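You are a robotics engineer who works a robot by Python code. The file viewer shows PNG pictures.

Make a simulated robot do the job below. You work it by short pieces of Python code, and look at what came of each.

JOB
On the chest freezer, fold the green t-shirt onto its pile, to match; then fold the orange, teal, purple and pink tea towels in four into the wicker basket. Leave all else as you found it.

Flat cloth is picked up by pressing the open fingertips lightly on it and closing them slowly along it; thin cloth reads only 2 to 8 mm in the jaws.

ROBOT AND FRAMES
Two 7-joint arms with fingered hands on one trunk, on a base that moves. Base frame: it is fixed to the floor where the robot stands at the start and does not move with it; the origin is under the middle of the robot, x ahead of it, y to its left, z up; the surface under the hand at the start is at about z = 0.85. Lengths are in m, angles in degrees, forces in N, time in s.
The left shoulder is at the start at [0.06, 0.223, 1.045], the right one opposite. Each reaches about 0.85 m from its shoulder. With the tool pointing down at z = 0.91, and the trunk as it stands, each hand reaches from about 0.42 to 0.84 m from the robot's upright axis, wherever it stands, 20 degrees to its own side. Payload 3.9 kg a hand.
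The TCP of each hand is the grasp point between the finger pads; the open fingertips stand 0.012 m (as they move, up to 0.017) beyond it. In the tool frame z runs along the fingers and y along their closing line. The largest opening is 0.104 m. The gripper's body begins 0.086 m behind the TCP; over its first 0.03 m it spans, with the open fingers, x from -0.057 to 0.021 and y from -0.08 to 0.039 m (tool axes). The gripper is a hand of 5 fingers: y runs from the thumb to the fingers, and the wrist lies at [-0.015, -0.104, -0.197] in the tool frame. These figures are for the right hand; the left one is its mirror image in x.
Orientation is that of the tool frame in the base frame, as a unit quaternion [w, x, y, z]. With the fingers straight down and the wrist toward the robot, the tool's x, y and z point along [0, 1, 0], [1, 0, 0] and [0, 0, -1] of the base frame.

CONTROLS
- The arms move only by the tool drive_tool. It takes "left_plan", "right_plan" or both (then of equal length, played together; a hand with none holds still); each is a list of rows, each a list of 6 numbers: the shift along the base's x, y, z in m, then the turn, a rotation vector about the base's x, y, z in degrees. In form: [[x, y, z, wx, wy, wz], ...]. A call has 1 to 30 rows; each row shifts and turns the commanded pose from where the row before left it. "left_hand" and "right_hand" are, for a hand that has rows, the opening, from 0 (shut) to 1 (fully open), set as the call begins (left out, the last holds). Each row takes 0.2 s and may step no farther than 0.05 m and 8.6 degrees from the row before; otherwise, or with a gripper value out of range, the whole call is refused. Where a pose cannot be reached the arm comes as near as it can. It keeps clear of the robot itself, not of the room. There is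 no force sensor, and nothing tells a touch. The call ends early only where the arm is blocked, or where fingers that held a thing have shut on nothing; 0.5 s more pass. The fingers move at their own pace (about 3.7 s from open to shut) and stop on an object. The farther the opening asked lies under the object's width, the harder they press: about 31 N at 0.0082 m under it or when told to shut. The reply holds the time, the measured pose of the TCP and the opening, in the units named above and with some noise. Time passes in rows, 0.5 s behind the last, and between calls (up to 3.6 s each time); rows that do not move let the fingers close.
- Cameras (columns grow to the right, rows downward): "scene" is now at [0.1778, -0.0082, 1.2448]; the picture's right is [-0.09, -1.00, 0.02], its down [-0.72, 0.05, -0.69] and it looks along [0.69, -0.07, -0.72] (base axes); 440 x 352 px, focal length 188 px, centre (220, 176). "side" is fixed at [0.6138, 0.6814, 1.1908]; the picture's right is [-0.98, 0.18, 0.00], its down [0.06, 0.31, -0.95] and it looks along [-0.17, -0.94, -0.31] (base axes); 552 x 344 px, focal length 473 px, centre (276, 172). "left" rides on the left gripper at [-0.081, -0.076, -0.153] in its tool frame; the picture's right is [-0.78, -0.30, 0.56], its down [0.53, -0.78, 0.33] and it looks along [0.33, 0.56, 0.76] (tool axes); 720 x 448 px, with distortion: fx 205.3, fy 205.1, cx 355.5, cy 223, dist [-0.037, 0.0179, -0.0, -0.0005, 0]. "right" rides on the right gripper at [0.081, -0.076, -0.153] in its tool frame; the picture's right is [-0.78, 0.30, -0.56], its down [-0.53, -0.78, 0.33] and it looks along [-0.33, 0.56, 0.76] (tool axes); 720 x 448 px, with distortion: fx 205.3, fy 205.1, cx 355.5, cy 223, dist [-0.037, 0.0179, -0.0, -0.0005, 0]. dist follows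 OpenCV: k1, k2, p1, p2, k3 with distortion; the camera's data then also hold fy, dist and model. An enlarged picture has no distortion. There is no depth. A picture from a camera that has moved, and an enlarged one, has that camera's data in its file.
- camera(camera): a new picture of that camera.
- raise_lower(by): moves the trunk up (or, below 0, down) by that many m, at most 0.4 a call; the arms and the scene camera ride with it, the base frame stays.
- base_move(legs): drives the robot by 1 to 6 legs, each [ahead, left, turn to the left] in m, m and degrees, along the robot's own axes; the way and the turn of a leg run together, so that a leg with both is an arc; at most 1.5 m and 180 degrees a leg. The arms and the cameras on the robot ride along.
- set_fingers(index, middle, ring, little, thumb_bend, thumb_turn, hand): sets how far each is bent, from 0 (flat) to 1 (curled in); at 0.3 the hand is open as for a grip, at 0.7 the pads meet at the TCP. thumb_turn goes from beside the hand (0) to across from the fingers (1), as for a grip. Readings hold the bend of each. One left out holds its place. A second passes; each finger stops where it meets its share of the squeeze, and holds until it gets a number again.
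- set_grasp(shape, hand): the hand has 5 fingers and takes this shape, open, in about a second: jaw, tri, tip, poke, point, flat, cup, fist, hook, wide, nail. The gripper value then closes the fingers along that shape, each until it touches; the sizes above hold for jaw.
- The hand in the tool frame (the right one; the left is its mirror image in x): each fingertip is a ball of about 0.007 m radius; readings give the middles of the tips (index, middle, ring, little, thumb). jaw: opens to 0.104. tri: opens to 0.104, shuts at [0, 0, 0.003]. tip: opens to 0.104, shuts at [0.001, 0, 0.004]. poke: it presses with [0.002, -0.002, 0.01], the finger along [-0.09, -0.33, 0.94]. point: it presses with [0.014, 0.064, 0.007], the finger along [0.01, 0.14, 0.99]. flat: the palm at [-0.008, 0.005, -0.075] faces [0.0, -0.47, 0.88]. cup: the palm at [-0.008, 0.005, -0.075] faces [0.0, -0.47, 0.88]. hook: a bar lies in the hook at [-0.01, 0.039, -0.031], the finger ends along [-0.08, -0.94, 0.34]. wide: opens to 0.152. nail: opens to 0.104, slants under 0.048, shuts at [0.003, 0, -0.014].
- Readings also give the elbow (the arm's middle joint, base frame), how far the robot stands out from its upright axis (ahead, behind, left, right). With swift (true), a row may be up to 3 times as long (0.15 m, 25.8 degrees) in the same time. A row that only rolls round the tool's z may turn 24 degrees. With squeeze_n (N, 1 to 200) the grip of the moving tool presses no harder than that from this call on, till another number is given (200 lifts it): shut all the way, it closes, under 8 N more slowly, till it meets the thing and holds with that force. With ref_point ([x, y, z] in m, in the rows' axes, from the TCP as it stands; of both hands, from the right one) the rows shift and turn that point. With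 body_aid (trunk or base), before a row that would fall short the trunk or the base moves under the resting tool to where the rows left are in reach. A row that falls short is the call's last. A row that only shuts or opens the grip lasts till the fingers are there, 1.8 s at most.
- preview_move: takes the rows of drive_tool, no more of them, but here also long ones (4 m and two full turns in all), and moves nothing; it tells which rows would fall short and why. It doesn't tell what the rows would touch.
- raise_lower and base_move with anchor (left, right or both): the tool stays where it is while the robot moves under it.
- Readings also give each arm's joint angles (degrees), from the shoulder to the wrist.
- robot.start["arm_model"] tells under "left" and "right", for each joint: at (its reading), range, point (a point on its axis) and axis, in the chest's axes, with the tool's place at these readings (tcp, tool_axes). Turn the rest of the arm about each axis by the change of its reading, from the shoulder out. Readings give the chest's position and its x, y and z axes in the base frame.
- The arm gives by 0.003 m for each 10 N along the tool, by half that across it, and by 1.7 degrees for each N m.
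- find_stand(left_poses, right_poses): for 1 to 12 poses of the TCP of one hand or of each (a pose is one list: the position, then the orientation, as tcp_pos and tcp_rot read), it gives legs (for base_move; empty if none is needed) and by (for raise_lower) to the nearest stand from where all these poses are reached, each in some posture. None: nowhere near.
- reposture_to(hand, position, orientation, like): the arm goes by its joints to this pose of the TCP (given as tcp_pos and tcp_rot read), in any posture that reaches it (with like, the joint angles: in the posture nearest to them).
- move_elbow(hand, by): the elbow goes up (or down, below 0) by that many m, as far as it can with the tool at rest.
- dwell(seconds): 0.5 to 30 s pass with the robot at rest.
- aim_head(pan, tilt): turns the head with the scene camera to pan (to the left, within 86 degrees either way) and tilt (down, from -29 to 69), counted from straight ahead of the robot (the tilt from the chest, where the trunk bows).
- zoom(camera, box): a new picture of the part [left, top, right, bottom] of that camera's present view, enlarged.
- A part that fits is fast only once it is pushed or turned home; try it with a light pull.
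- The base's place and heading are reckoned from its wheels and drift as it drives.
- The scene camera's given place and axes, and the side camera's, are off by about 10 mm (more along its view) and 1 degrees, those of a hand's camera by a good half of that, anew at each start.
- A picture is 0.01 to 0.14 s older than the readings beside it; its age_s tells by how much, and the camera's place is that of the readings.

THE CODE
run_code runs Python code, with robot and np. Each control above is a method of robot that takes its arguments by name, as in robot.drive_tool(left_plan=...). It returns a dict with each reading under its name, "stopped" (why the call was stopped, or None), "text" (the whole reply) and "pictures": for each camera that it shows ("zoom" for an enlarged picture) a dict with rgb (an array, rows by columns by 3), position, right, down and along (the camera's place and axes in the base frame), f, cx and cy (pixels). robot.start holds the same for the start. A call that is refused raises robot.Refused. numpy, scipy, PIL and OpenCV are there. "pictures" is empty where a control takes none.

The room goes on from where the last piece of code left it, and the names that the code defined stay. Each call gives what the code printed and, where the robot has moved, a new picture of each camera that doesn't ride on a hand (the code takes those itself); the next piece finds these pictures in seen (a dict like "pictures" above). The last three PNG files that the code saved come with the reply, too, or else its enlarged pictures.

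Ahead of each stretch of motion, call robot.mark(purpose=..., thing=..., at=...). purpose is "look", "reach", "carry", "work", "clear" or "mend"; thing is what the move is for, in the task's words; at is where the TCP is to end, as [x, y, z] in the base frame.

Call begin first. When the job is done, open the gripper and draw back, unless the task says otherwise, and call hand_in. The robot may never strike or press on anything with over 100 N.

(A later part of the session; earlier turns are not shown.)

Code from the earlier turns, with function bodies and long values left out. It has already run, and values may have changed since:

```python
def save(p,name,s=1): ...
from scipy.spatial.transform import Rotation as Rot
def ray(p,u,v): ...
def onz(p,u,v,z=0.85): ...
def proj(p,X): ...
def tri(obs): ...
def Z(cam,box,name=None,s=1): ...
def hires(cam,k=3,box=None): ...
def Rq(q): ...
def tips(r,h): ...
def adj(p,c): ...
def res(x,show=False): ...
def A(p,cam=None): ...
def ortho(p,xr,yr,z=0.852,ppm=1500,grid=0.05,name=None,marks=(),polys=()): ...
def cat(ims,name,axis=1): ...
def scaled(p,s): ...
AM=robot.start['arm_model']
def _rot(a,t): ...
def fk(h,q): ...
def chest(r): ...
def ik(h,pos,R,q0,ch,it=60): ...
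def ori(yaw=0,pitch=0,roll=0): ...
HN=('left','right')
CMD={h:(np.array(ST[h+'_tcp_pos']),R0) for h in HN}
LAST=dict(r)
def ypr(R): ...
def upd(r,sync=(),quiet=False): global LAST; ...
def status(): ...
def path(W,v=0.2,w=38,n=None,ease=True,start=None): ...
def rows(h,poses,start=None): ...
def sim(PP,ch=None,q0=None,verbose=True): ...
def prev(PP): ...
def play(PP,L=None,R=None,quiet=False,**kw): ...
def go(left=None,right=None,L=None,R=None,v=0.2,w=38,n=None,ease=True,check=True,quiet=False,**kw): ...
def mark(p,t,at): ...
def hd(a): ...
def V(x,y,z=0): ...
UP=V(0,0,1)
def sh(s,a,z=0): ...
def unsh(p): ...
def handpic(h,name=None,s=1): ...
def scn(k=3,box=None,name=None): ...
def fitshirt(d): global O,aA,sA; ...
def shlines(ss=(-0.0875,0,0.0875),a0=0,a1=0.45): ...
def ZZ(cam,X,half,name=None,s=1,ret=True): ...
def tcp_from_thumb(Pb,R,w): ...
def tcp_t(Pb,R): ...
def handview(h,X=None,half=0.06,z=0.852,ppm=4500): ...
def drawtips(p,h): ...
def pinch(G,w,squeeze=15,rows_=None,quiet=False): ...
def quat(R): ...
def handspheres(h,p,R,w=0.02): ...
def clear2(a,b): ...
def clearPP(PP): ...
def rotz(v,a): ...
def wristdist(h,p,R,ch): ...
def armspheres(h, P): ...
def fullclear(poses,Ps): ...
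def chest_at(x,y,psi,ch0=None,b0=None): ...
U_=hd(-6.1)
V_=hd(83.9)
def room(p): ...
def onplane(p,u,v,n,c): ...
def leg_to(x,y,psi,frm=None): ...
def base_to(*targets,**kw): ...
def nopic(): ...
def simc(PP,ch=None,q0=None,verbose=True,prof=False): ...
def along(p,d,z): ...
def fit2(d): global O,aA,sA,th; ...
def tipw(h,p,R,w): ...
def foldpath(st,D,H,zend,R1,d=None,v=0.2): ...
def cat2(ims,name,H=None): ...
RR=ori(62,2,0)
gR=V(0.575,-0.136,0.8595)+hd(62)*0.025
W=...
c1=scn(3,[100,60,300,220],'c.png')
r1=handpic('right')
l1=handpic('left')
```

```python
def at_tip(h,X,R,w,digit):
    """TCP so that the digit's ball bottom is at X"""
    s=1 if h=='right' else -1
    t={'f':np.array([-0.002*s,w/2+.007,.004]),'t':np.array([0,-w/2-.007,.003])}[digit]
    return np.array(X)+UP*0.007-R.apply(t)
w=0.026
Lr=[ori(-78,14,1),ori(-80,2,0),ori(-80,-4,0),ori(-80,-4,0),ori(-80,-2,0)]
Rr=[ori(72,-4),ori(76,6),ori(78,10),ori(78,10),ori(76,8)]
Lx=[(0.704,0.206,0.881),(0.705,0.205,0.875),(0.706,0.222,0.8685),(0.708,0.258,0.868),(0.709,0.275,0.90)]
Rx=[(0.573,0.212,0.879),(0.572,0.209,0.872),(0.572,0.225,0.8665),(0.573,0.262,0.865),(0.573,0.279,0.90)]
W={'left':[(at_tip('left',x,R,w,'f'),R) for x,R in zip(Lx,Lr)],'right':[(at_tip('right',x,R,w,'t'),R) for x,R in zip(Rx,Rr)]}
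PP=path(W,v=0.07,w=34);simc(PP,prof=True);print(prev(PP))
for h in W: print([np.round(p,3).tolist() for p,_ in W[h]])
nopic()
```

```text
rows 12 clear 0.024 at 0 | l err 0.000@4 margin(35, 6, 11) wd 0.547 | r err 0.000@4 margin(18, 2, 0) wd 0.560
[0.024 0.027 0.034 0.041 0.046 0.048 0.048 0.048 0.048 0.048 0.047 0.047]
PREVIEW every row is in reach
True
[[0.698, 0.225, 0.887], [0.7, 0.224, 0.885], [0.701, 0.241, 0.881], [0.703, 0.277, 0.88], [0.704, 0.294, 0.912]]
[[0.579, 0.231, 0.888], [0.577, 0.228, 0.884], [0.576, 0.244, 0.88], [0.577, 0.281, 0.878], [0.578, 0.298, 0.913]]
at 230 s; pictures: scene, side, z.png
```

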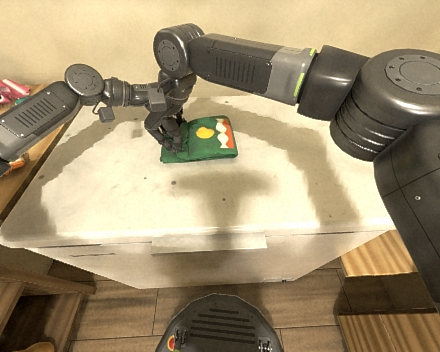

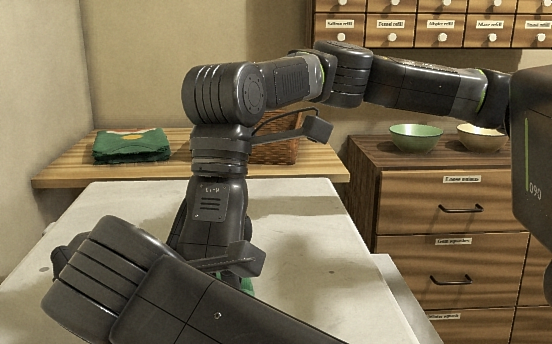

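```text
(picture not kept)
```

```python
Lx=[(0.704,0.206,0.882),(0.705,0.205,0.877),(0.706,0.222,0.872),(0.708,0.258,0.871),(0.709,0.275,0.90)]
W={'left':[(at_tip('left',x,R,w,'f'),R) for x,R in zip(Lx,Lr)],'right':[(at_tip('right',x,R,w,'t'),R) for x,R in zip(Rx,Rr)]}
PP=path(W,v=0.07,w=34)
mark('clear','green t-shirt collar',PP['left'][-1][0])
play({h:PP[h][:6] for h in HN},L=0.25,R=0.25)
cat2([ZZ('scene',V(0.62,0.22,0.87),0.07),ZZ('right',V(0.59,0.22,0.87),0.06)],'c.png',600)
cat2([ZZ('left',V(0.69,0.22,0.87),0.06),ZZ('side',V(0.64,0.22,0.87),0.08)],'s.png',600)
```

```text
INFO: ["left joints allow a turn about the tool's z of: [50.0, -110.0]", "right joints allow a turn about the tool's z of: [130.0, -50.0]"]
L [0.6997 0.2429 0.8851] err mm [-1.2 -2.2  0.9] ypr [-79.9  -3.6  -0. ] w 0.027 tipz [0.8726 0.8724 0.8755] q [100, 40, -81, 69, 107, -72, -39]
R [0.575  0.2467 0.8801] err mm [-1.  -1.1  0.5] ypr [77.9 10.   0.4] w 0.0264 tipz [0.8721 0.8725 0.8671] q [99, 5, -86, 74, 110, -51, -31]
t 232.0 base [0.0461, 0.1924, -13.5] chest [0.0692, 0.1895, 1.0513] bow 10.2
at 232 s; pictures: scene, side, c.png, s.png
```

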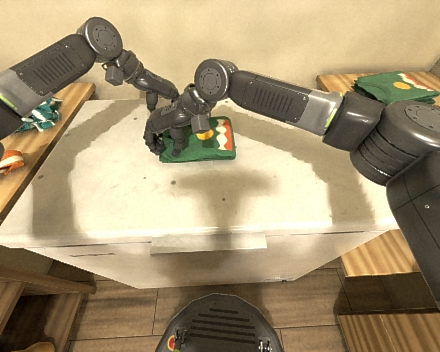

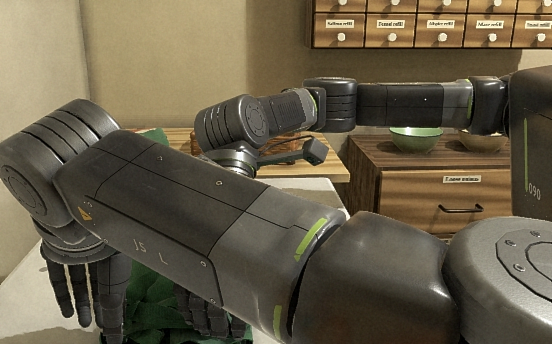

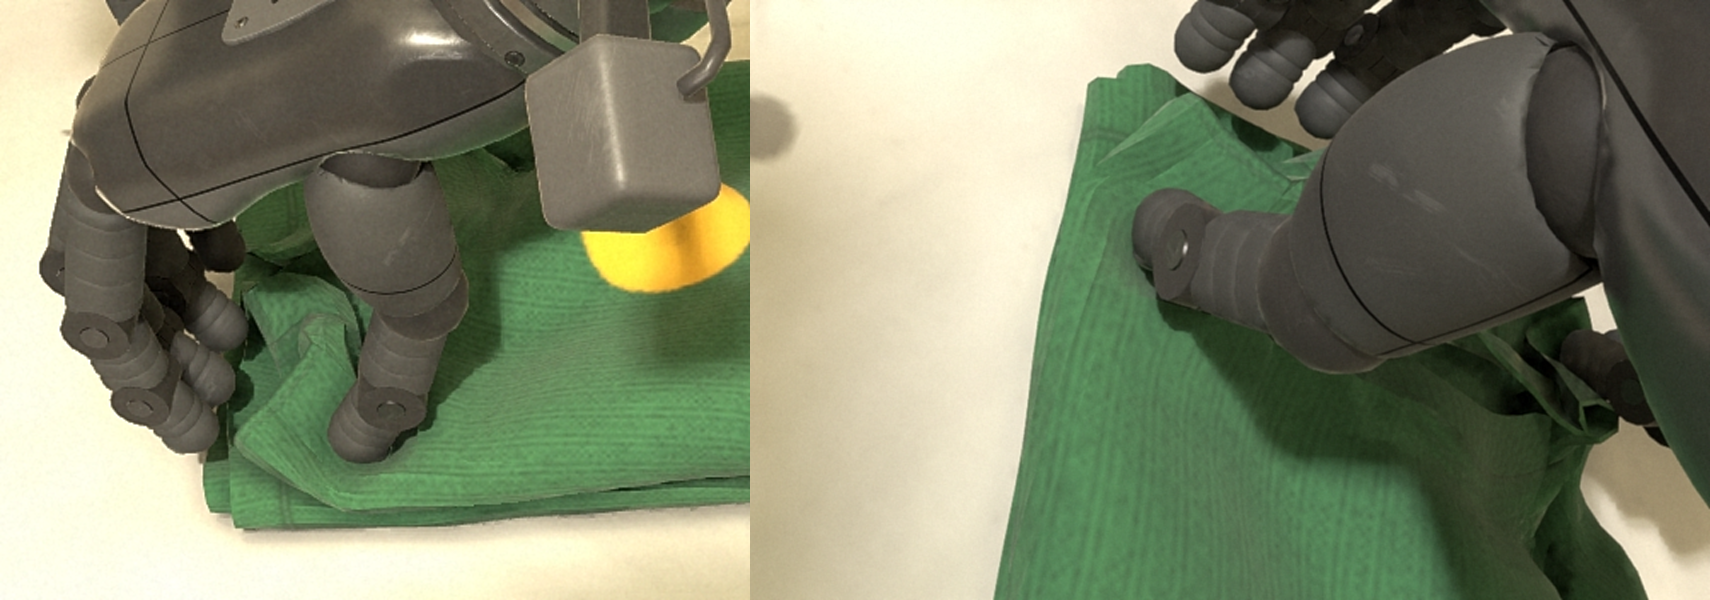

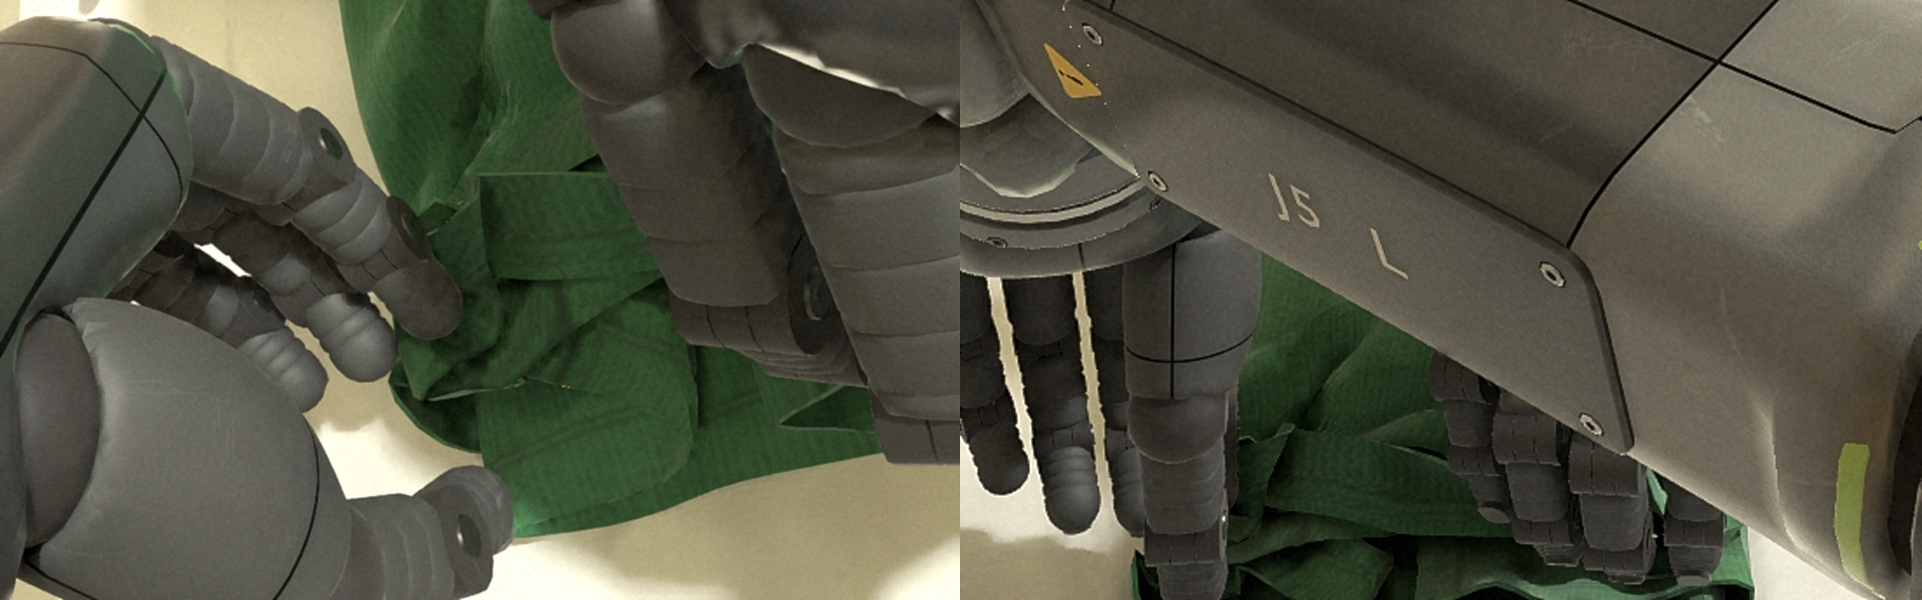

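```python
l1=ZZ('left',V(0.68,0.22,0.87),0.09);s1=ZZ('side',V(0.66,0.2,0.87),0.1)
t=tips(LAST,'left')
cat2([ortho(l1,(0.62,0.75),(0.14,0.29),0.875,5000,0.02,marks=t[[0,1,2,4]]),ortho(s1,(0.62,0.75),(0.14,0.29),0.875,5000,0.02)],'o.png')
```

```text
at 232 s; pictures: o.png
```

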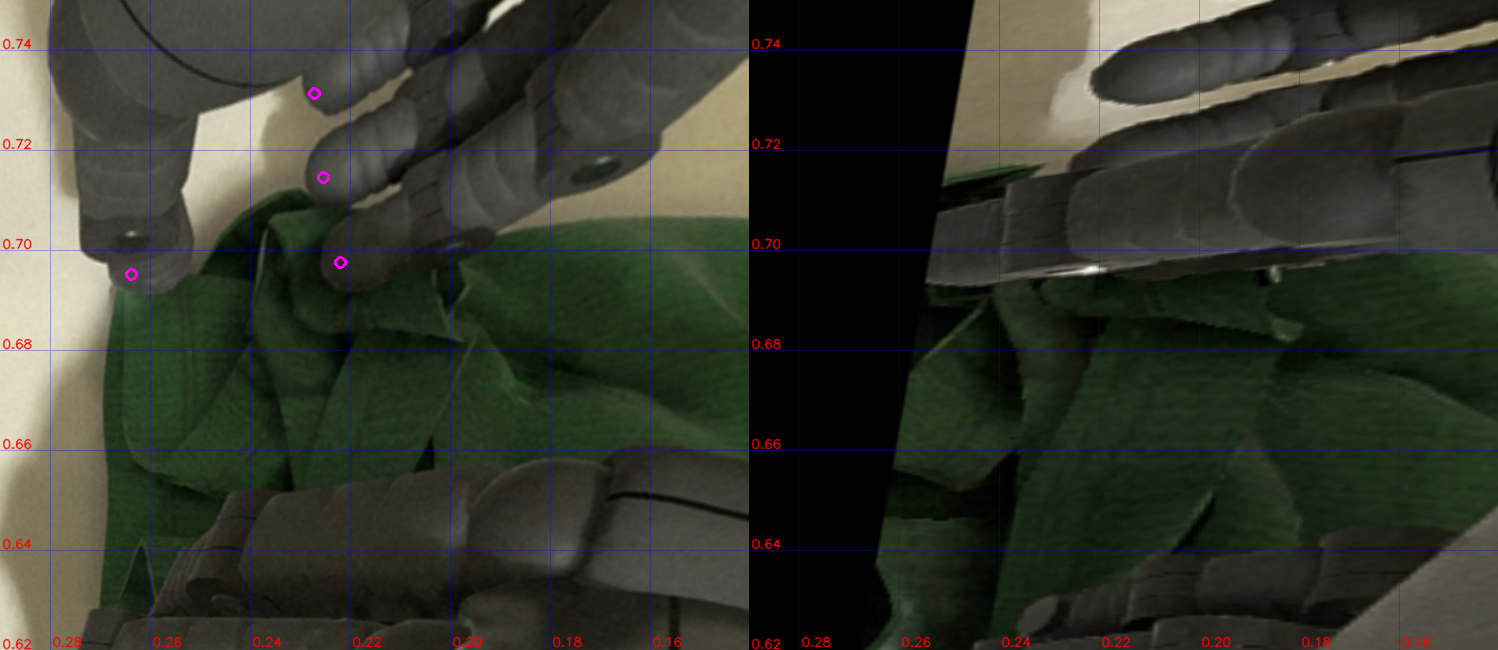

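```python
Lx=[(0.697,0.212,0.889),(0.688,0.188,0.886),(0.687,0.185,0.8725),(0.688,0.235,0.871),(0.69,0.272,0.869),(0.692,0.285,0.885)]
Lr=[ori(-82,-8,0),ori(-85,-13,0),ori(-85,-14,0),ori(-85,-14,0),ori(-85,-12,0),ori(-84,-8,0)]
W={'left':[(at_tip('left',x,R,w,'f'),R) for x,R in zip(Lx,Lr)]}
PP=path(W,v=0.075,w=34);c,e,_=simc(PP,prof=True)
assert c>0.008
mark('work','green t-shirt collar',PP['left'][-1][0])
play(PP)
cat2([ZZ('left',V(0.67,0.23,0.87),0.07),ZZ('scene',V(0.64,0.2,0.87),0.09)],'s.png',600)
```

```text
rows 13 clear 0.022 at 4 | l err 0.000@12 margin(34, 6, 3) wd 0.556
[0.045 0.042 0.037 0.035 0.022 0.028 0.033 0.033 0.037 0.036 0.036 0.038 0.04 ]
INFO: ["left joints allow a turn about the tool's z of: [50.0, -200.0]"]
L [0.6873 0.3008 0.8997] err mm [-0.7 -3.1  1. ] ypr [-83.9  -7.8   0.1] w 0.0273 tipz [0.8863 0.8855 0.8917] q [101, 45, -79, 70, 107, -80, -45]
R [0.5752 0.2463 0.8801] err mm [-0.8 -1.5  0.5] ypr [77.8  9.9  0.4] w 0.0264 tipz [0.8721 0.8724 0.8672] q [99, 5, -86, 74, 110, -51, -31]
t 235.4 base [0.0461, 0.1924, -13.5] chest [0.069, 0.1894, 1.0516] bow 10.2
at 235 s; pictures: scene, side, s.png
```

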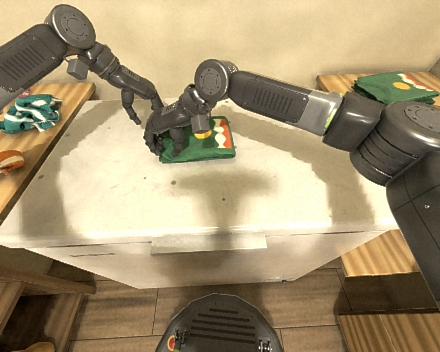

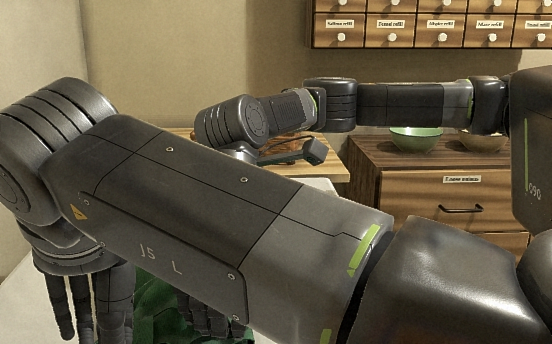

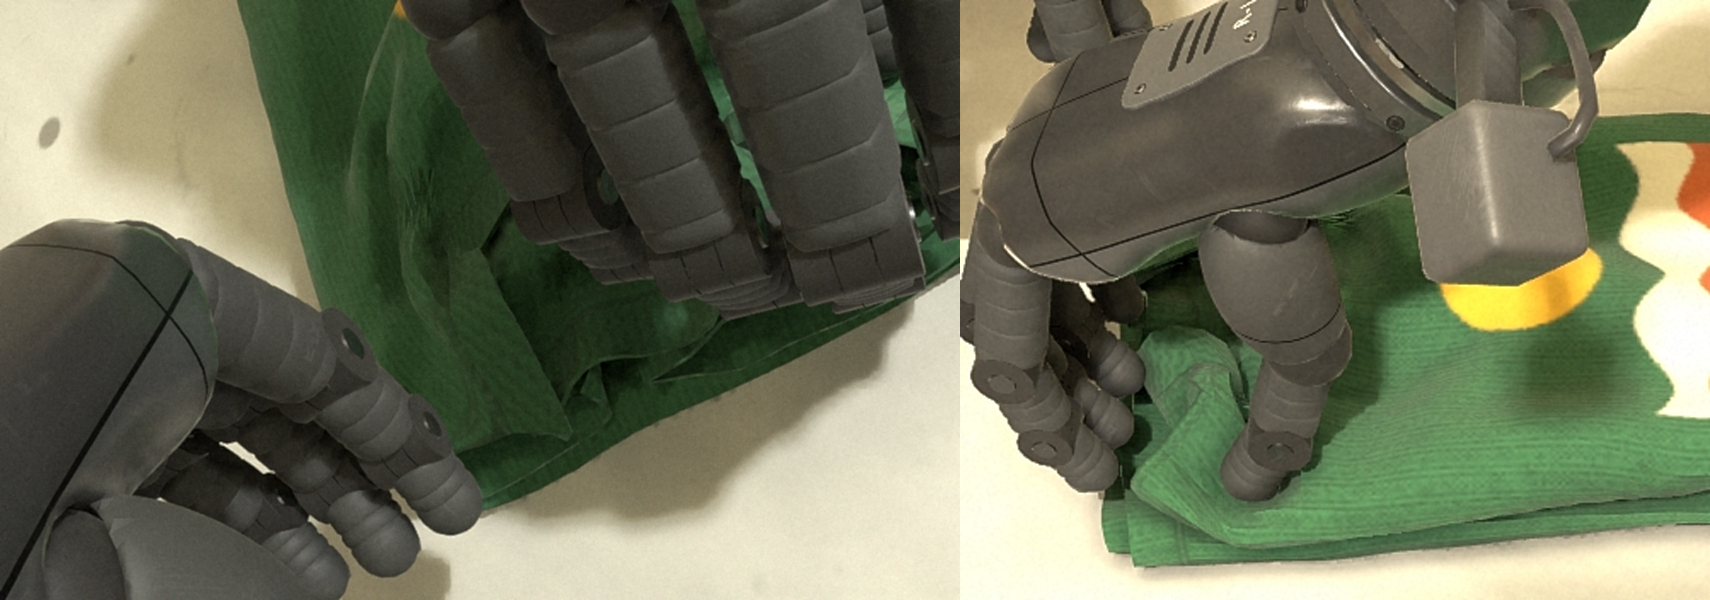

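```python
RLp=ori(-72,2,0);RRp=ori(0,2,0)
W={'left':[(V(0.69,0.298,0.935),ori(-82,-4)),(V(0.694,0.2,1.0),ori(-77,0)),(V(0.695,0.078,1.015),RLp)],
   'right':[(V(0.572,0.25,0.915),ori(76,8)),(V(0.56,0.17,0.99),ori(45,4)),(V(0.555,0.085,1.015),RRp)]}
PP=path(W);c,e,_=simc(PP,prof=True)
for yl in (-65,-72,-80):
  for yr in (-10,0,10,20):
    print(yl,yr,round(simc({'left':[(V(0.693,0.08,0.86),ori(yl,2))]*2,'right':[(V(0.562,0.085,0.86),ori(yr,2))]*2},verbose=False)[0],3),end=' | ')
nopic()
```

```text
rows 12 clear 0.035 at 11 | l err 0.000@7 margin(33, 6, 1) wd 0.580 | r err 0.000@3 margin(27, 2, 0) wd 0.530
[0.043 0.047 0.05  0.054 0.057 0.06  0.062 0.056 0.051 0.045 0.038 0.035]
-65 -10 0.02 | -65 0 0.022 | -65 10 0.022 | -65 20 0.022 | -72 -10 0.031 | -72 0 0.032 | -72 10 0.033 | -72 20 0.033 | -80 -10 0.045 | -80 0 0.046 | -80 10 0.046 | -80 20 0.046 |
at 235 s; pictures: z.png
```

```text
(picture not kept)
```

```python
mark('reach','green t-shirt, folded edge',(0.693,0.08,0.87))
play(PP,L=0.36,R=0.36)
c1=ZZ('scene',V(0.635,0.16,0.87),0.13,'c.png',2);r1=handpic('right');l1=handpic('left')
cat2([ortho(q_,(0.5,0.78),(0.02,0.31),0.868,2000,0.02) for q_ in (c1,r1,l1)],'o.png')
ZZ('side',V(0.635,0.16,0.87),0.08,'s.png',2)
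```

```text
INFO: ["left joints allow a turn about the tool's z of: [30.0, -120.0]", "right joints allow a turn about the tool's z of: [100.0, -140.0]"]
L [0.6944 0.0754 1.0162] err mm [-0.6 -2.6  1.2] ypr [-72.1   2.   -0.1] w 0.038 tipz [1.0062 1.0063 1.0056] q [113, 18, -80, 54, 105, -71, -20]
R [0.5542 0.084  1.015 ] err mm [-0.8 -1.   0. ] ypr [-0.2  2.1 -0.2] w 0.0374 tipz [1.0046 1.0041 1.0039] q [136, 19, -104, 100, 87, -68, 70]
t 239.0 base [0.0461, 0.1924, -13.5] chest [0.0687, 0.1881, 1.0514] bow 10.2
at 239 s; pictures: scene, side, c.png, o.png, s.png
```

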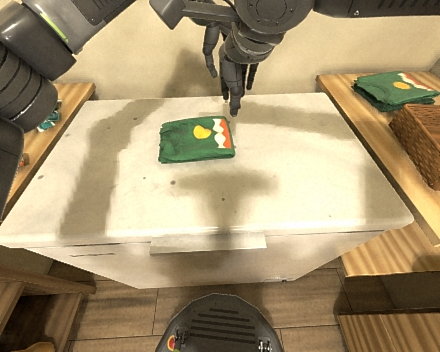

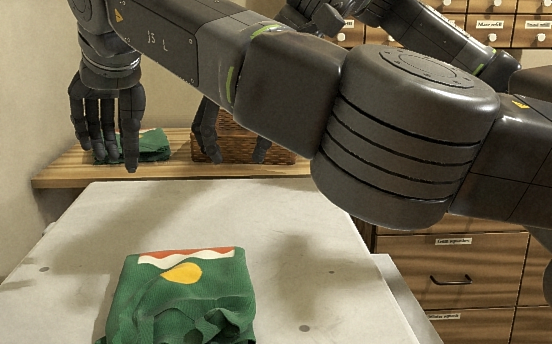

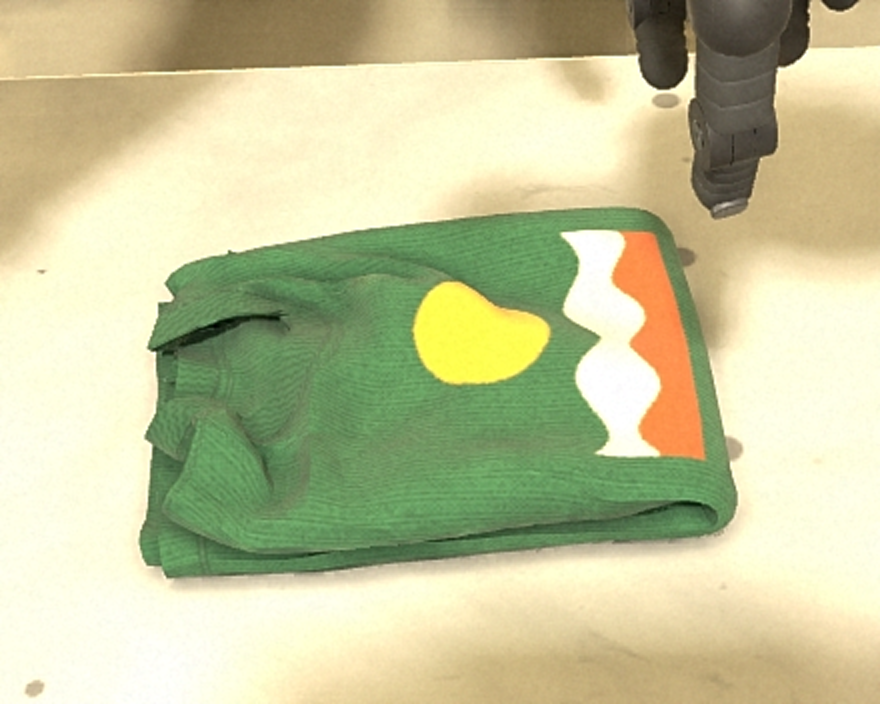

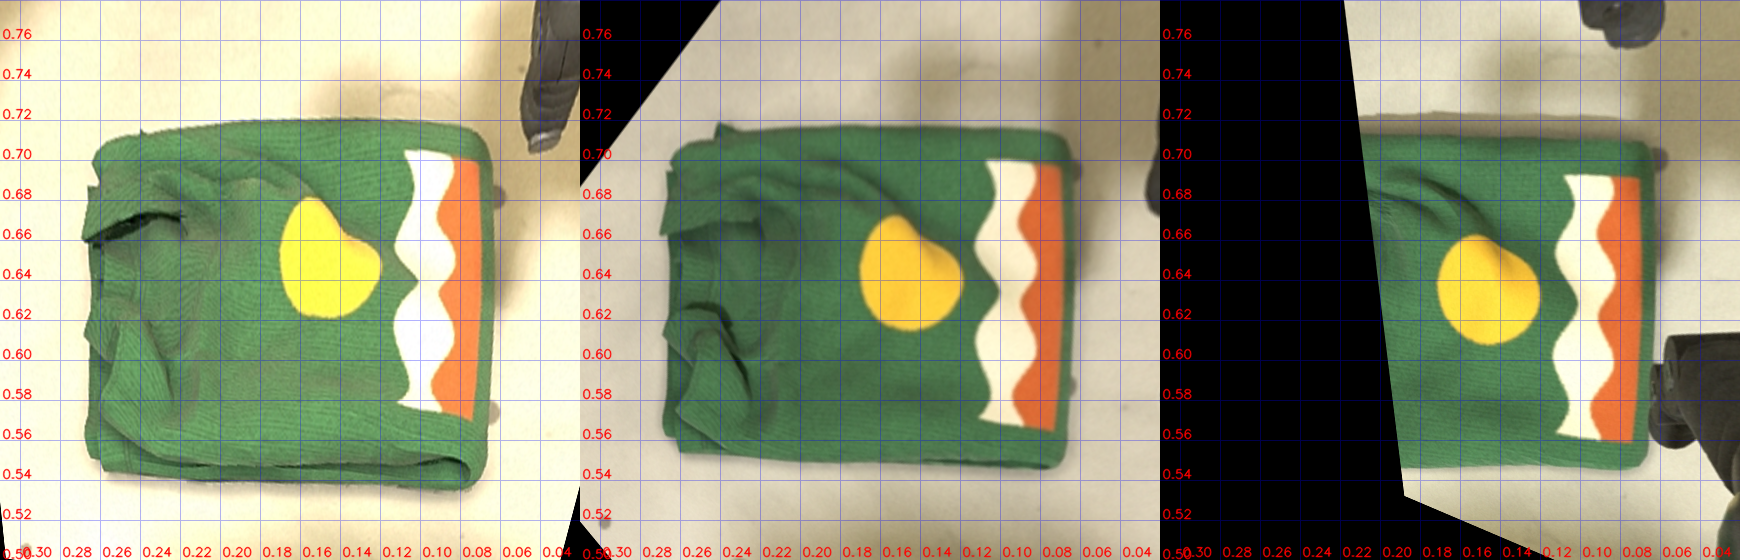

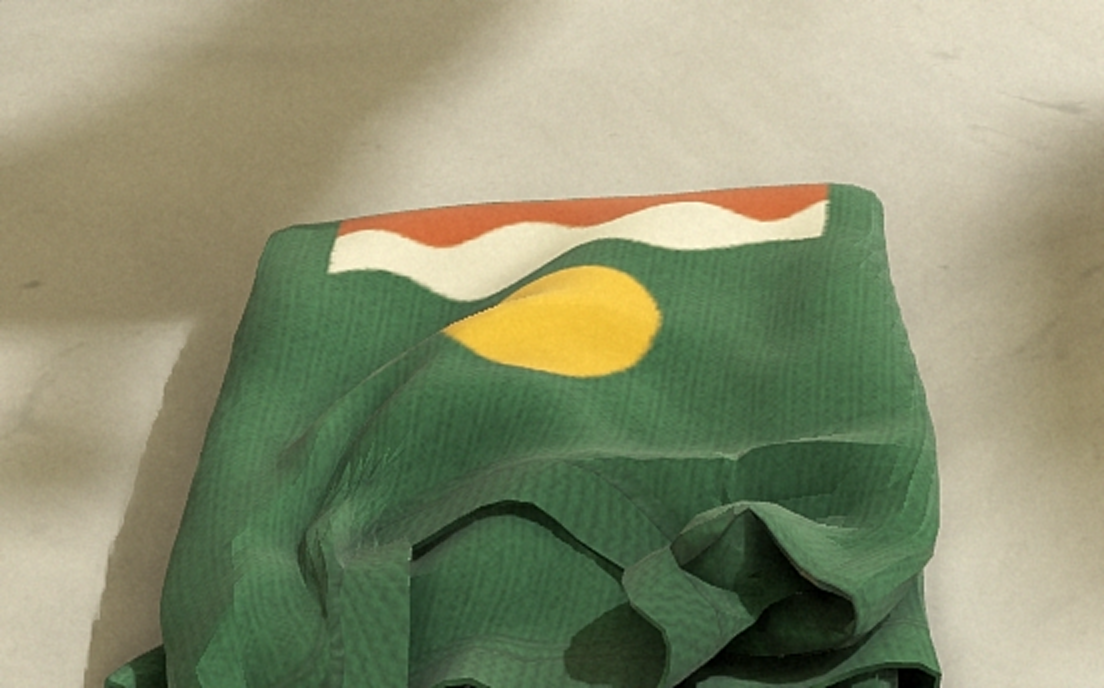

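```python
r=robot.raise_lower(by=-0.10);upd(r,sync=HN)
print(LAST['left_elbow'],LAST['right_elbow'],LAST['stands out'],LAST['trunk travel left (down, up)'])
ch=chest(LAST)
for h in HN: print(ch[0]+ch[1]@AM[h]['pt'][1])
scn(2,None,'c.png');save(A(hires('side',2,None),'side'),'s.png')
```

```text
STOPPED: the arm was blocked; the commanded pose is now the measured one
L [0.6963 0.0762 0.9124] err mm [0. 0. 0.] ypr [-71.7   1.9  -0.2] w 0.038 tipz [0.9024 0.9025 0.9018] q [108, 16, -44, 70, 76, -92, -10]
R [0.5556 0.0823 0.9124] err mm [0. 0. 0.] ypr [-0.3  1.9  0.2] w 0.0374 tipz [0.9019 0.9013 0.9014] q [122, 18, -67, 108, 70, -102, 70]
t 241.0 base [0.046, 0.1924, -13.5] chest [0.1215, 0.1749, 0.9356] bow 21.2
[0.535, 0.38, 0.919] [0.38, -0.205, 0.992] [0.73, 0.45, 0.38, 0.37] [-0.069, 0.322]
[0.2093 0.3824 0.9223]
[ 0.1027 -0.0507  0.9221]
at 241 s; pictures: scene, side, c.png, s.png
```

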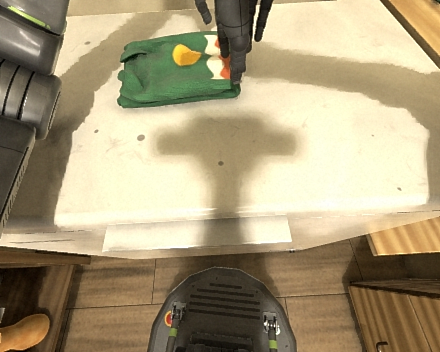

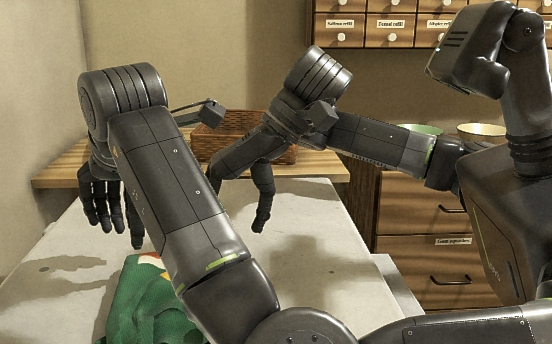

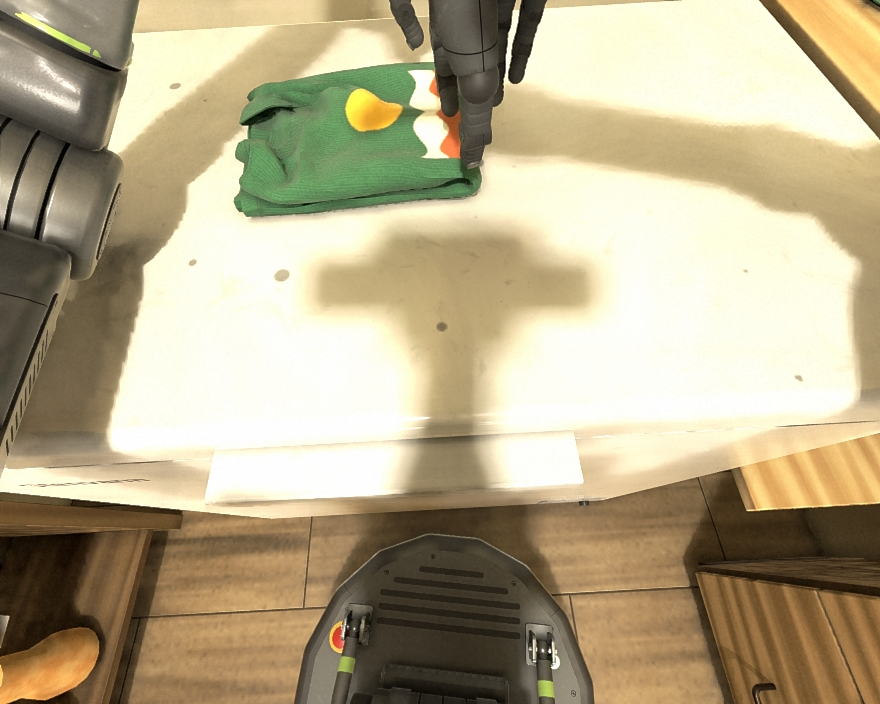

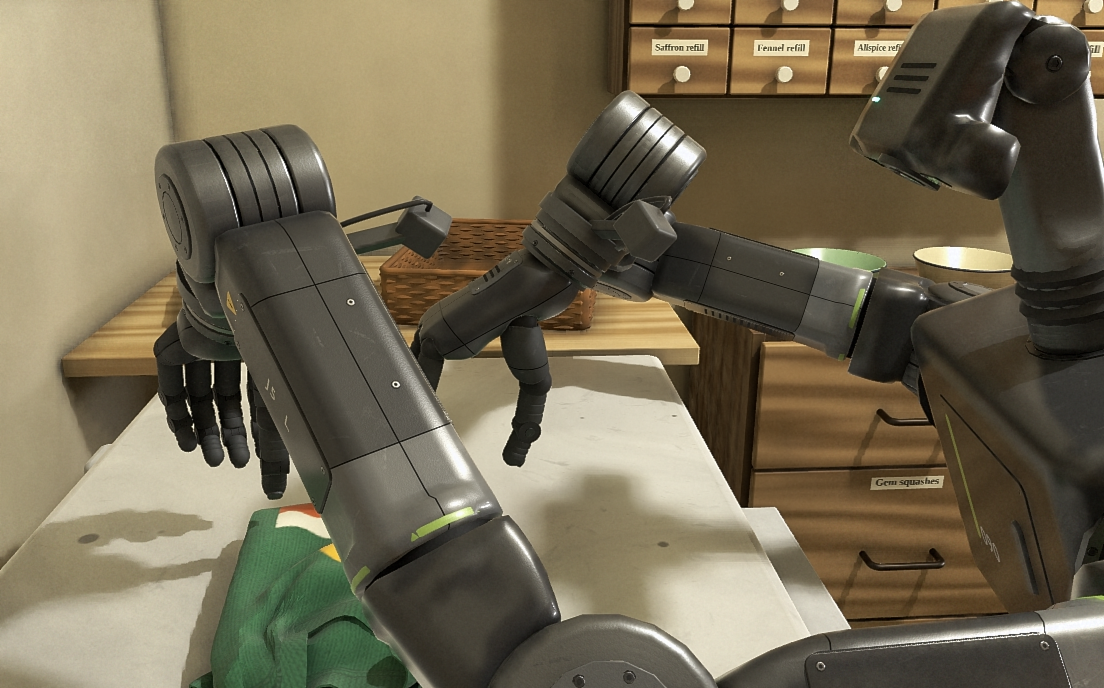

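```python
mark('mend','left elbow off the freezer lid',CMD['left'][0])
r=robot.move_elbow(hand='left',by=0.13);upd(r)
print(LAST['left_elbow'],LAST['right_elbow'])
save(A(hires('side',2,None),'side'),'s.png')
```

```text
L [0.6961 0.0767 0.9136] err mm [-0.2  0.5  1.2] ypr [-71.7   2.1  -0.2] w 0.038 tipz [0.9037 0.9037 0.9029] q [135, 25, -98, 70, 119, -62, -14]
R [0.5558 0.083  0.9129] err mm [0.2 0.7 0.5] ypr [-0.2  2.   0.2] w 0.0374 tipz [0.9025 0.9019 0.9018] q [122, 18, -67, 108, 70, -101, 70]
t 242.9 base [0.0461, 0.1924, -13.5] chest [0.1197, 0.1756, 0.9388] bow 20.8
[0.505, 0.434, 1.05] [0.379, -0.205, 0.994]
at 243 s; pictures: scene, side, s.png
```

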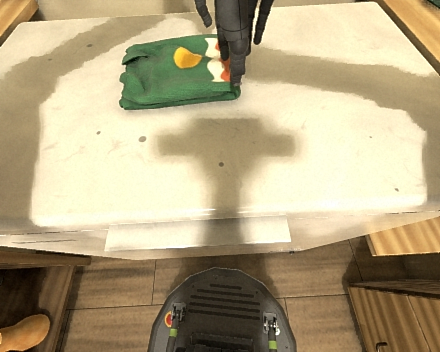

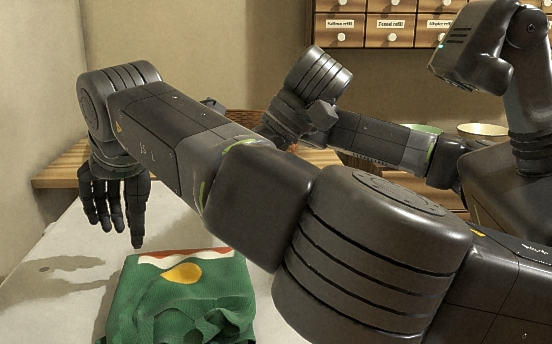

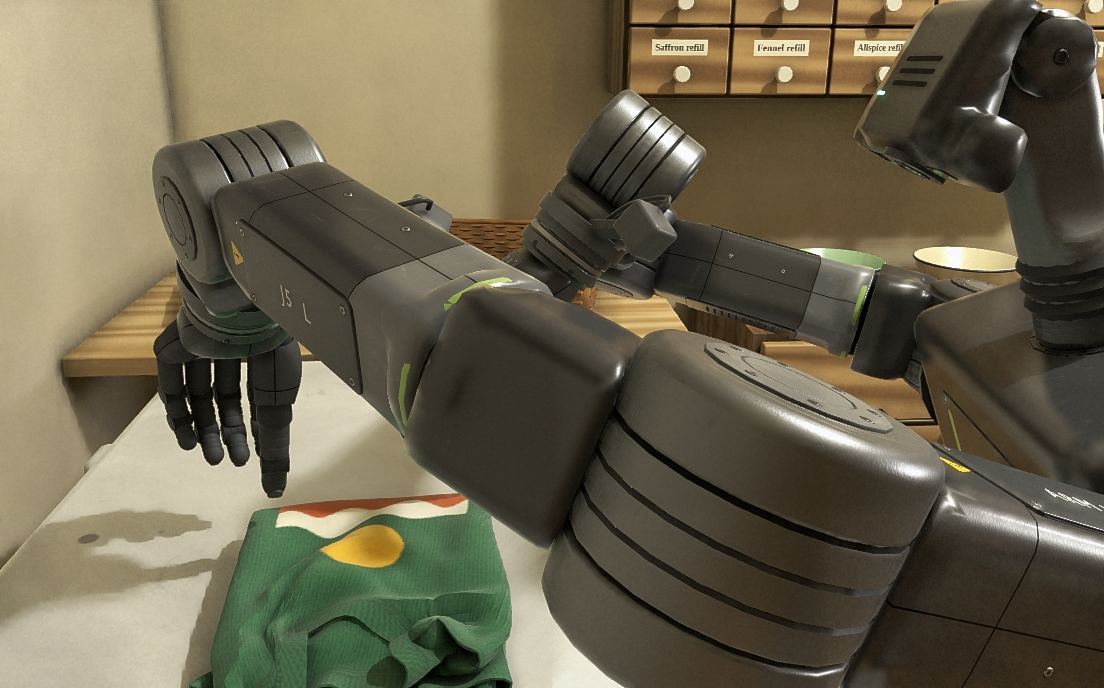

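```python
r=robot.move_elbow(hand='right',by=0.09);upd(r)
print(LAST['left_elbow'],LAST['right_elbow'])
# obstacles as boxes (centre xy, yaw, half sizes, top z)
OBS=dict(basket=(V(0.443,-0.558),-17.7,(0.1225,0.165),0.92),top=(U_*0.62+V_*0.2,-6.1,(0.33,0.95),0.85),pile=(V(0.765,-0.545),5,(0.09,0.115),0.885),
         bowls=(U_*(-0.06)+V_*(-0.55),-6.1,(0.17,0.08),0.89),dresser=(U_*(-0.2)+V_*(-0.58),-6.1,(0.39,0.2),0.82))
def boxd(X,o):
    c,yaw,hs,top=o;d=X[:,:3]-c;a=np.abs(d@hd(yaw))-hs[0];b=np.abs(d@hd(yaw+90))-hs[1];z=X[:,2]-top
    Q=np.c_[a,b,z];return np.linalg.norm(np.maximum(Q,0),axis=1)+np.minimum(Q.max(1),0)-X[:,3]
def armS(h,P):
    L=[np.r_[P[1]*(1-t)+P[3]*t,0.06] for t in np.linspace(0,0.8,5)]+[np.r_[P[3],0.07]]+[np.r_[P[3]*(1-t)+P[5]*t,0.052] for t in np.linspace(0.2,1,5)]
    return np.array(L)
def simo(PP,ch=None,q0=None,show=True):
    ch=ch or chest(LAST);q={h:np.array((q0 or {}).get(h,LAST[h+'_joint angles']),float) for h in HN};n=len(next(iter(PP.values())))
    for i in range(n):
        poses={h:PP[h][i] if h in PP else CMD[h] for h in HN};Ps={};s=''
        for h in HN:
            q[h],e,a,Ps[h]=ik(h,*poses[h],q[h],ch,it=22)
            if h not in PP: continue
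            S_=armS(h,Ps[h]);dd={k:boxd(S_,o).min() for k,o in OBS.items()};k=min(dd,key=dd.get)
            c,r_=handspheres(h,*poses[h]);hb=boxd(np.c_[c,r_],OBS['basket']).min()
            mg=np.minimum(q[h]-AM[h]['lim'][:,0],AM[h]['lim'][:,1]-q[h])
            s+=f" | {h[0]} e{e:.3f} wd{wristdist(h,*poses[h],ch):.3f} m{mg.min():.0f}(j{mg.argmin()+1}) elb{np.round(Ps[h][3],2)} {k} {dd[k]:.3f} hb{hb:.3f}"
        if show and (i%2==1 or i==n-1): print(i,f'c{fullclear(poses,Ps):.3f}',s)
    return q
S0={'left':(V(0.688,0.095,0.861),ori(-76,2)),'right':(V(0.571,0.094,0.861),ori(0,2))}
W1={'left':[(V(0.70,0.06,0.895),ori(-75,10)),(V(0.775,-0.135,0.90),ori(-66,28))],'right':[(V(0.581,0.055,0.895),ori(0,8)),(V(0.657,-0.155,0.90),ori(0,20))]}
P1=path(W1,start=S0);q1=simo(P1)
B0=LAST['robot x, y, heading'];B1=(0.058,-0.08,-13.5);dB=V(B1[0]-B0[0],B1[1]-B0[1])
S1={h:(P1[h][-1][0]+dB,P1[h][-1][1]) for h in HN};print(S1['left'][0],S1['right'][0])
for psi in (-13.5,-25,-37,-48):
    q1=simo({h:[S1[h]] for h in HN},chest_at(B1[0],B1[1],psi),q1)
W2={'left':[(V(0.802,-0.50,0.93),ori(-64,30)),(V(0.816,-0.60,0.925),ori(-62,32)),(V(0.82,-0.625,0.908),ori(-62,32))],'right':[(V(0.683,-0.515,0.935),ori(-5,22)),(V(0.697,-0.612,0.925),ori(-10,27)),(V(0.70,-0.637,0.908),ori(-10,28))]}
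P2=path(W2,start=S1,v=0.12);q2=simo(P2,chest_at(B1[0],B1[1],-48),q1)
nopic()
```

```text
L [0.6959 0.0766 0.9126] err mm [-0.4  0.4  0.2] ypr [-71.7   2.   -0.3] w 0.038 tipz [0.9027 0.9027 0.902 ] q [135, 25, -97, 70, 119, -62, -14]
R [0.5557 0.0828 0.9118] err mm [ 0.1  0.5 -0.6] ypr [-0.2  1.9  0.2] w 0.0374 tipz [0.9013 0.9008 0.9008] q [140, 22, -87, 108, 82, -83, 75]
t 244.1 base [0.0461, 0.1924, -13.5] chest [0.1205, 0.1753, 0.9362] bow 21.1
[0.506, 0.434, 1.048] [0.339, -0.216, 1.074]
1 c0.054  | l e0.000 wd0.529 m46(j1) elb[0.52 0.44 0.99] top 0.040 hb0.458 | r e0.000 wd0.390 m33(j4) elb[ 0.34 -0.24  1.04] top 0.085 hb0.389
3 c0.064  | l e0.000 wd0.551 m42(j2) elb[0.53 0.39 0.97] top 0.032 hb0.412 | r e0.000 wd0.386 m32(j4) elb[ 0.31 -0.29  1.01] basket 0.064 hb0.327
5 c0.070  | l e0.000 wd0.585 m30(j2) elb[0.53 0.33 0.96] top 0.026 hb0.360 | r e0.000 wd0.401 m35(j4) elb[ 0.28 -0.32  0.98] basket 0.051 hb0.262
7 c0.070  | l e0.000 wd0.619 m16(j4) elb[0.51 0.25 0.96] top 0.027 hb0.320 | r e0.000 wd0.427 m42(j4) elb[ 0.26 -0.34  0.95] top 0.034 hb0.210
[ 0.7869 -0.4074  0.9   ] [ 0.6689 -0.4274  0.9   ]
0 c0.070  | l e0.000 wd0.619 m16(j4) elb[ 0.52 -0.02  0.96] top 0.023 hb0.137 | r e0.000 wd0.427 m42(j4) elb[ 0.27 -0.61  0.95] basket -0.030 hb0.007
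0 c0.070  | l e0.000 wd0.571 m42(j2) elb[0.58 0.02 0.95] top 0.018 hb0.137 | r e0.000 wd0.471 m53(j4) elb[ 0.26 -0.59  0.95] basket -0.014 hb0.007
0 c0.070  | l e0.000 wd0.525 m57(j1) elb[0.61 0.03 0.94] top 0.014 hb0.137 | r e0.000 wd0.521 m35(j2) elb[ 0.24 -0.56  0.96] basket 0.011 hb0.007
0 c0.070  | l e0.000 wd0.489 m58(j1) elb[0.62 0.04 0.93] top 0.012 hb0.137 | r e0.000 wd0.567 m17(j2) elb[ 0.22 -0.51  0.97] basket 0.033 hb0.007
1 c0.070  | l e0.000 wd0.509 m58(j1) elb[0.63 0.   0.93] top 0.013 hb0.122 | r e0.000 wd0.580 m17(j2) elb[ 0.22 -0.51  0.99] bowls 0.044 hb0.020
3 c0.066  | l e0.000 wd0.536 m57(j4) elb[ 0.63 -0.05  0.94] top 0.013 hb0.108 | r e0.000 wd0.596 m16(j2) elb[ 0.22 -0.51  1.  ] bowls 0.049 hb0.043
5 c0.062  | l e0.000 wd0.563 m47(j4) elb[ 0.62 -0.09  0.94] top 0.013 hb0.097 | r e0.000 wd0.610 m15(j2) elb[ 0.22 -0.5   0.99] bowls 0.049 hb0.058
7 c0.058  | l e0.000 wd0.593 m33(j4) elb[ 0.6  -0.15  0.94] top 0.013 hb0.100 | r e0.000 wd0.623 m11(j4) elb[ 0.23 -0.49  0.99] basket 0.041 hb0.070
9 c0.058  | l e0.000 wd0.621 m14(j4) elb[ 0.57 -0.2   0.95] top 0.013 hb0.101 | r e0.042 wd0.636 m1(j4) elb[ 0.25 -0.47  0.98] basket 0.030 hb0.067
10 c0.059  | l e0.000 wd0.627 m7(j4) elb[ 0.55 -0.22  0.95] top 0.013 hb0.098 | r e0.056 wd0.639 m1(j4) elb[ 0.25 -0.47  0.98] basket 0.025 hb0.059
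at 244 s; pictures: scene, side, z.png
```

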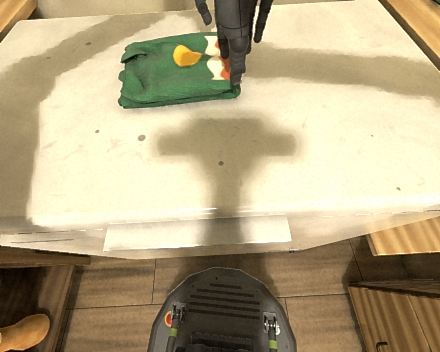

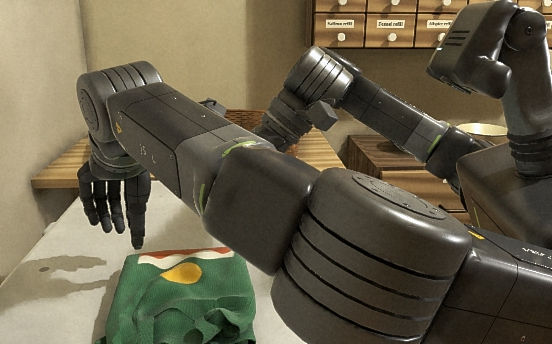

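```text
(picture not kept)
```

```python
def mkch(p,psi,bow): return V(*p),(Rot.from_euler('z',psi,degrees=True)*Rot.from_euler('y',bow,degrees=True)).as_matrix()
ch_old=mkch((0.069,0.1888,1.0515),-13.8,10.2)
def ikmn(h,pos,R,q0,ch,wr=0.25,W=None,it=8):
    cp,cR=ch;p=cR.T@(np.array(pos)-cp);Rt=cR.T@R.as_matrix();q=np.array(q0,float);lim=AM[h]['lim'];w=np.ones(7) if W is None else np.array(W,float)
    for k in range(it):
        x,Rc,P,Ax=fk(h,q);e=np.r_[p-x,wr*Rot.from_matrix(Rt@Rc.T).as_rotvec()]
        J=np.r_[np.cross(Ax,x-P).T,wr*Ax.T]
        dq=(w[:,None]*J.T)@np.linalg.inv((J*w)@J.T+2e-5*np.eye(6))@e
        n=np.abs(dq).max()
        if n>0.3:dq*=0.3/n
        q=np.clip(q+np.degrees(dq),lim[:,0]+1,lim[:,1]-1)
    x,Rc,P,Ax=fk(h,q)
    return q,np.linalg.norm(p-x),np.degrees(Rot.from_matrix(Rt@Rc.T).magnitude()),(cR@P.T).T+cp
for h,q0,q1_ in (('left',[101,45,-79,70,107,-80,-45],[113,18,-80,54,105,-71,-20]),('right',[99,5,-86,74,110,-51,-31],[136,19,-104,100,87,-68,70])):
    a=b=q0
    for p,R in PP[h]:
        a=ik(h,p,R,a,ch_old,it=22)[0];b=ikmn(h,p,R,b,ch_old)[0]
    print(h,'real',q1_,'ik',a.round(),'minnorm',b.round())
nopic()
```

```text
left real [113, 18, -80, 54, 105, -71, -20] ik [109.  17. -72.  54.  98. -75. -20.] minnorm [112.  18. -79.  54. 104. -72. -21.]
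right real [136, 19, -104, 100, 87, -68, 70] ik [124.  20. -90. 100.  78. -79.  68.] minnorm [ 138.   19. -106.  100.   88.  -66.   70.]
at 244 s; pictures: z.png
```

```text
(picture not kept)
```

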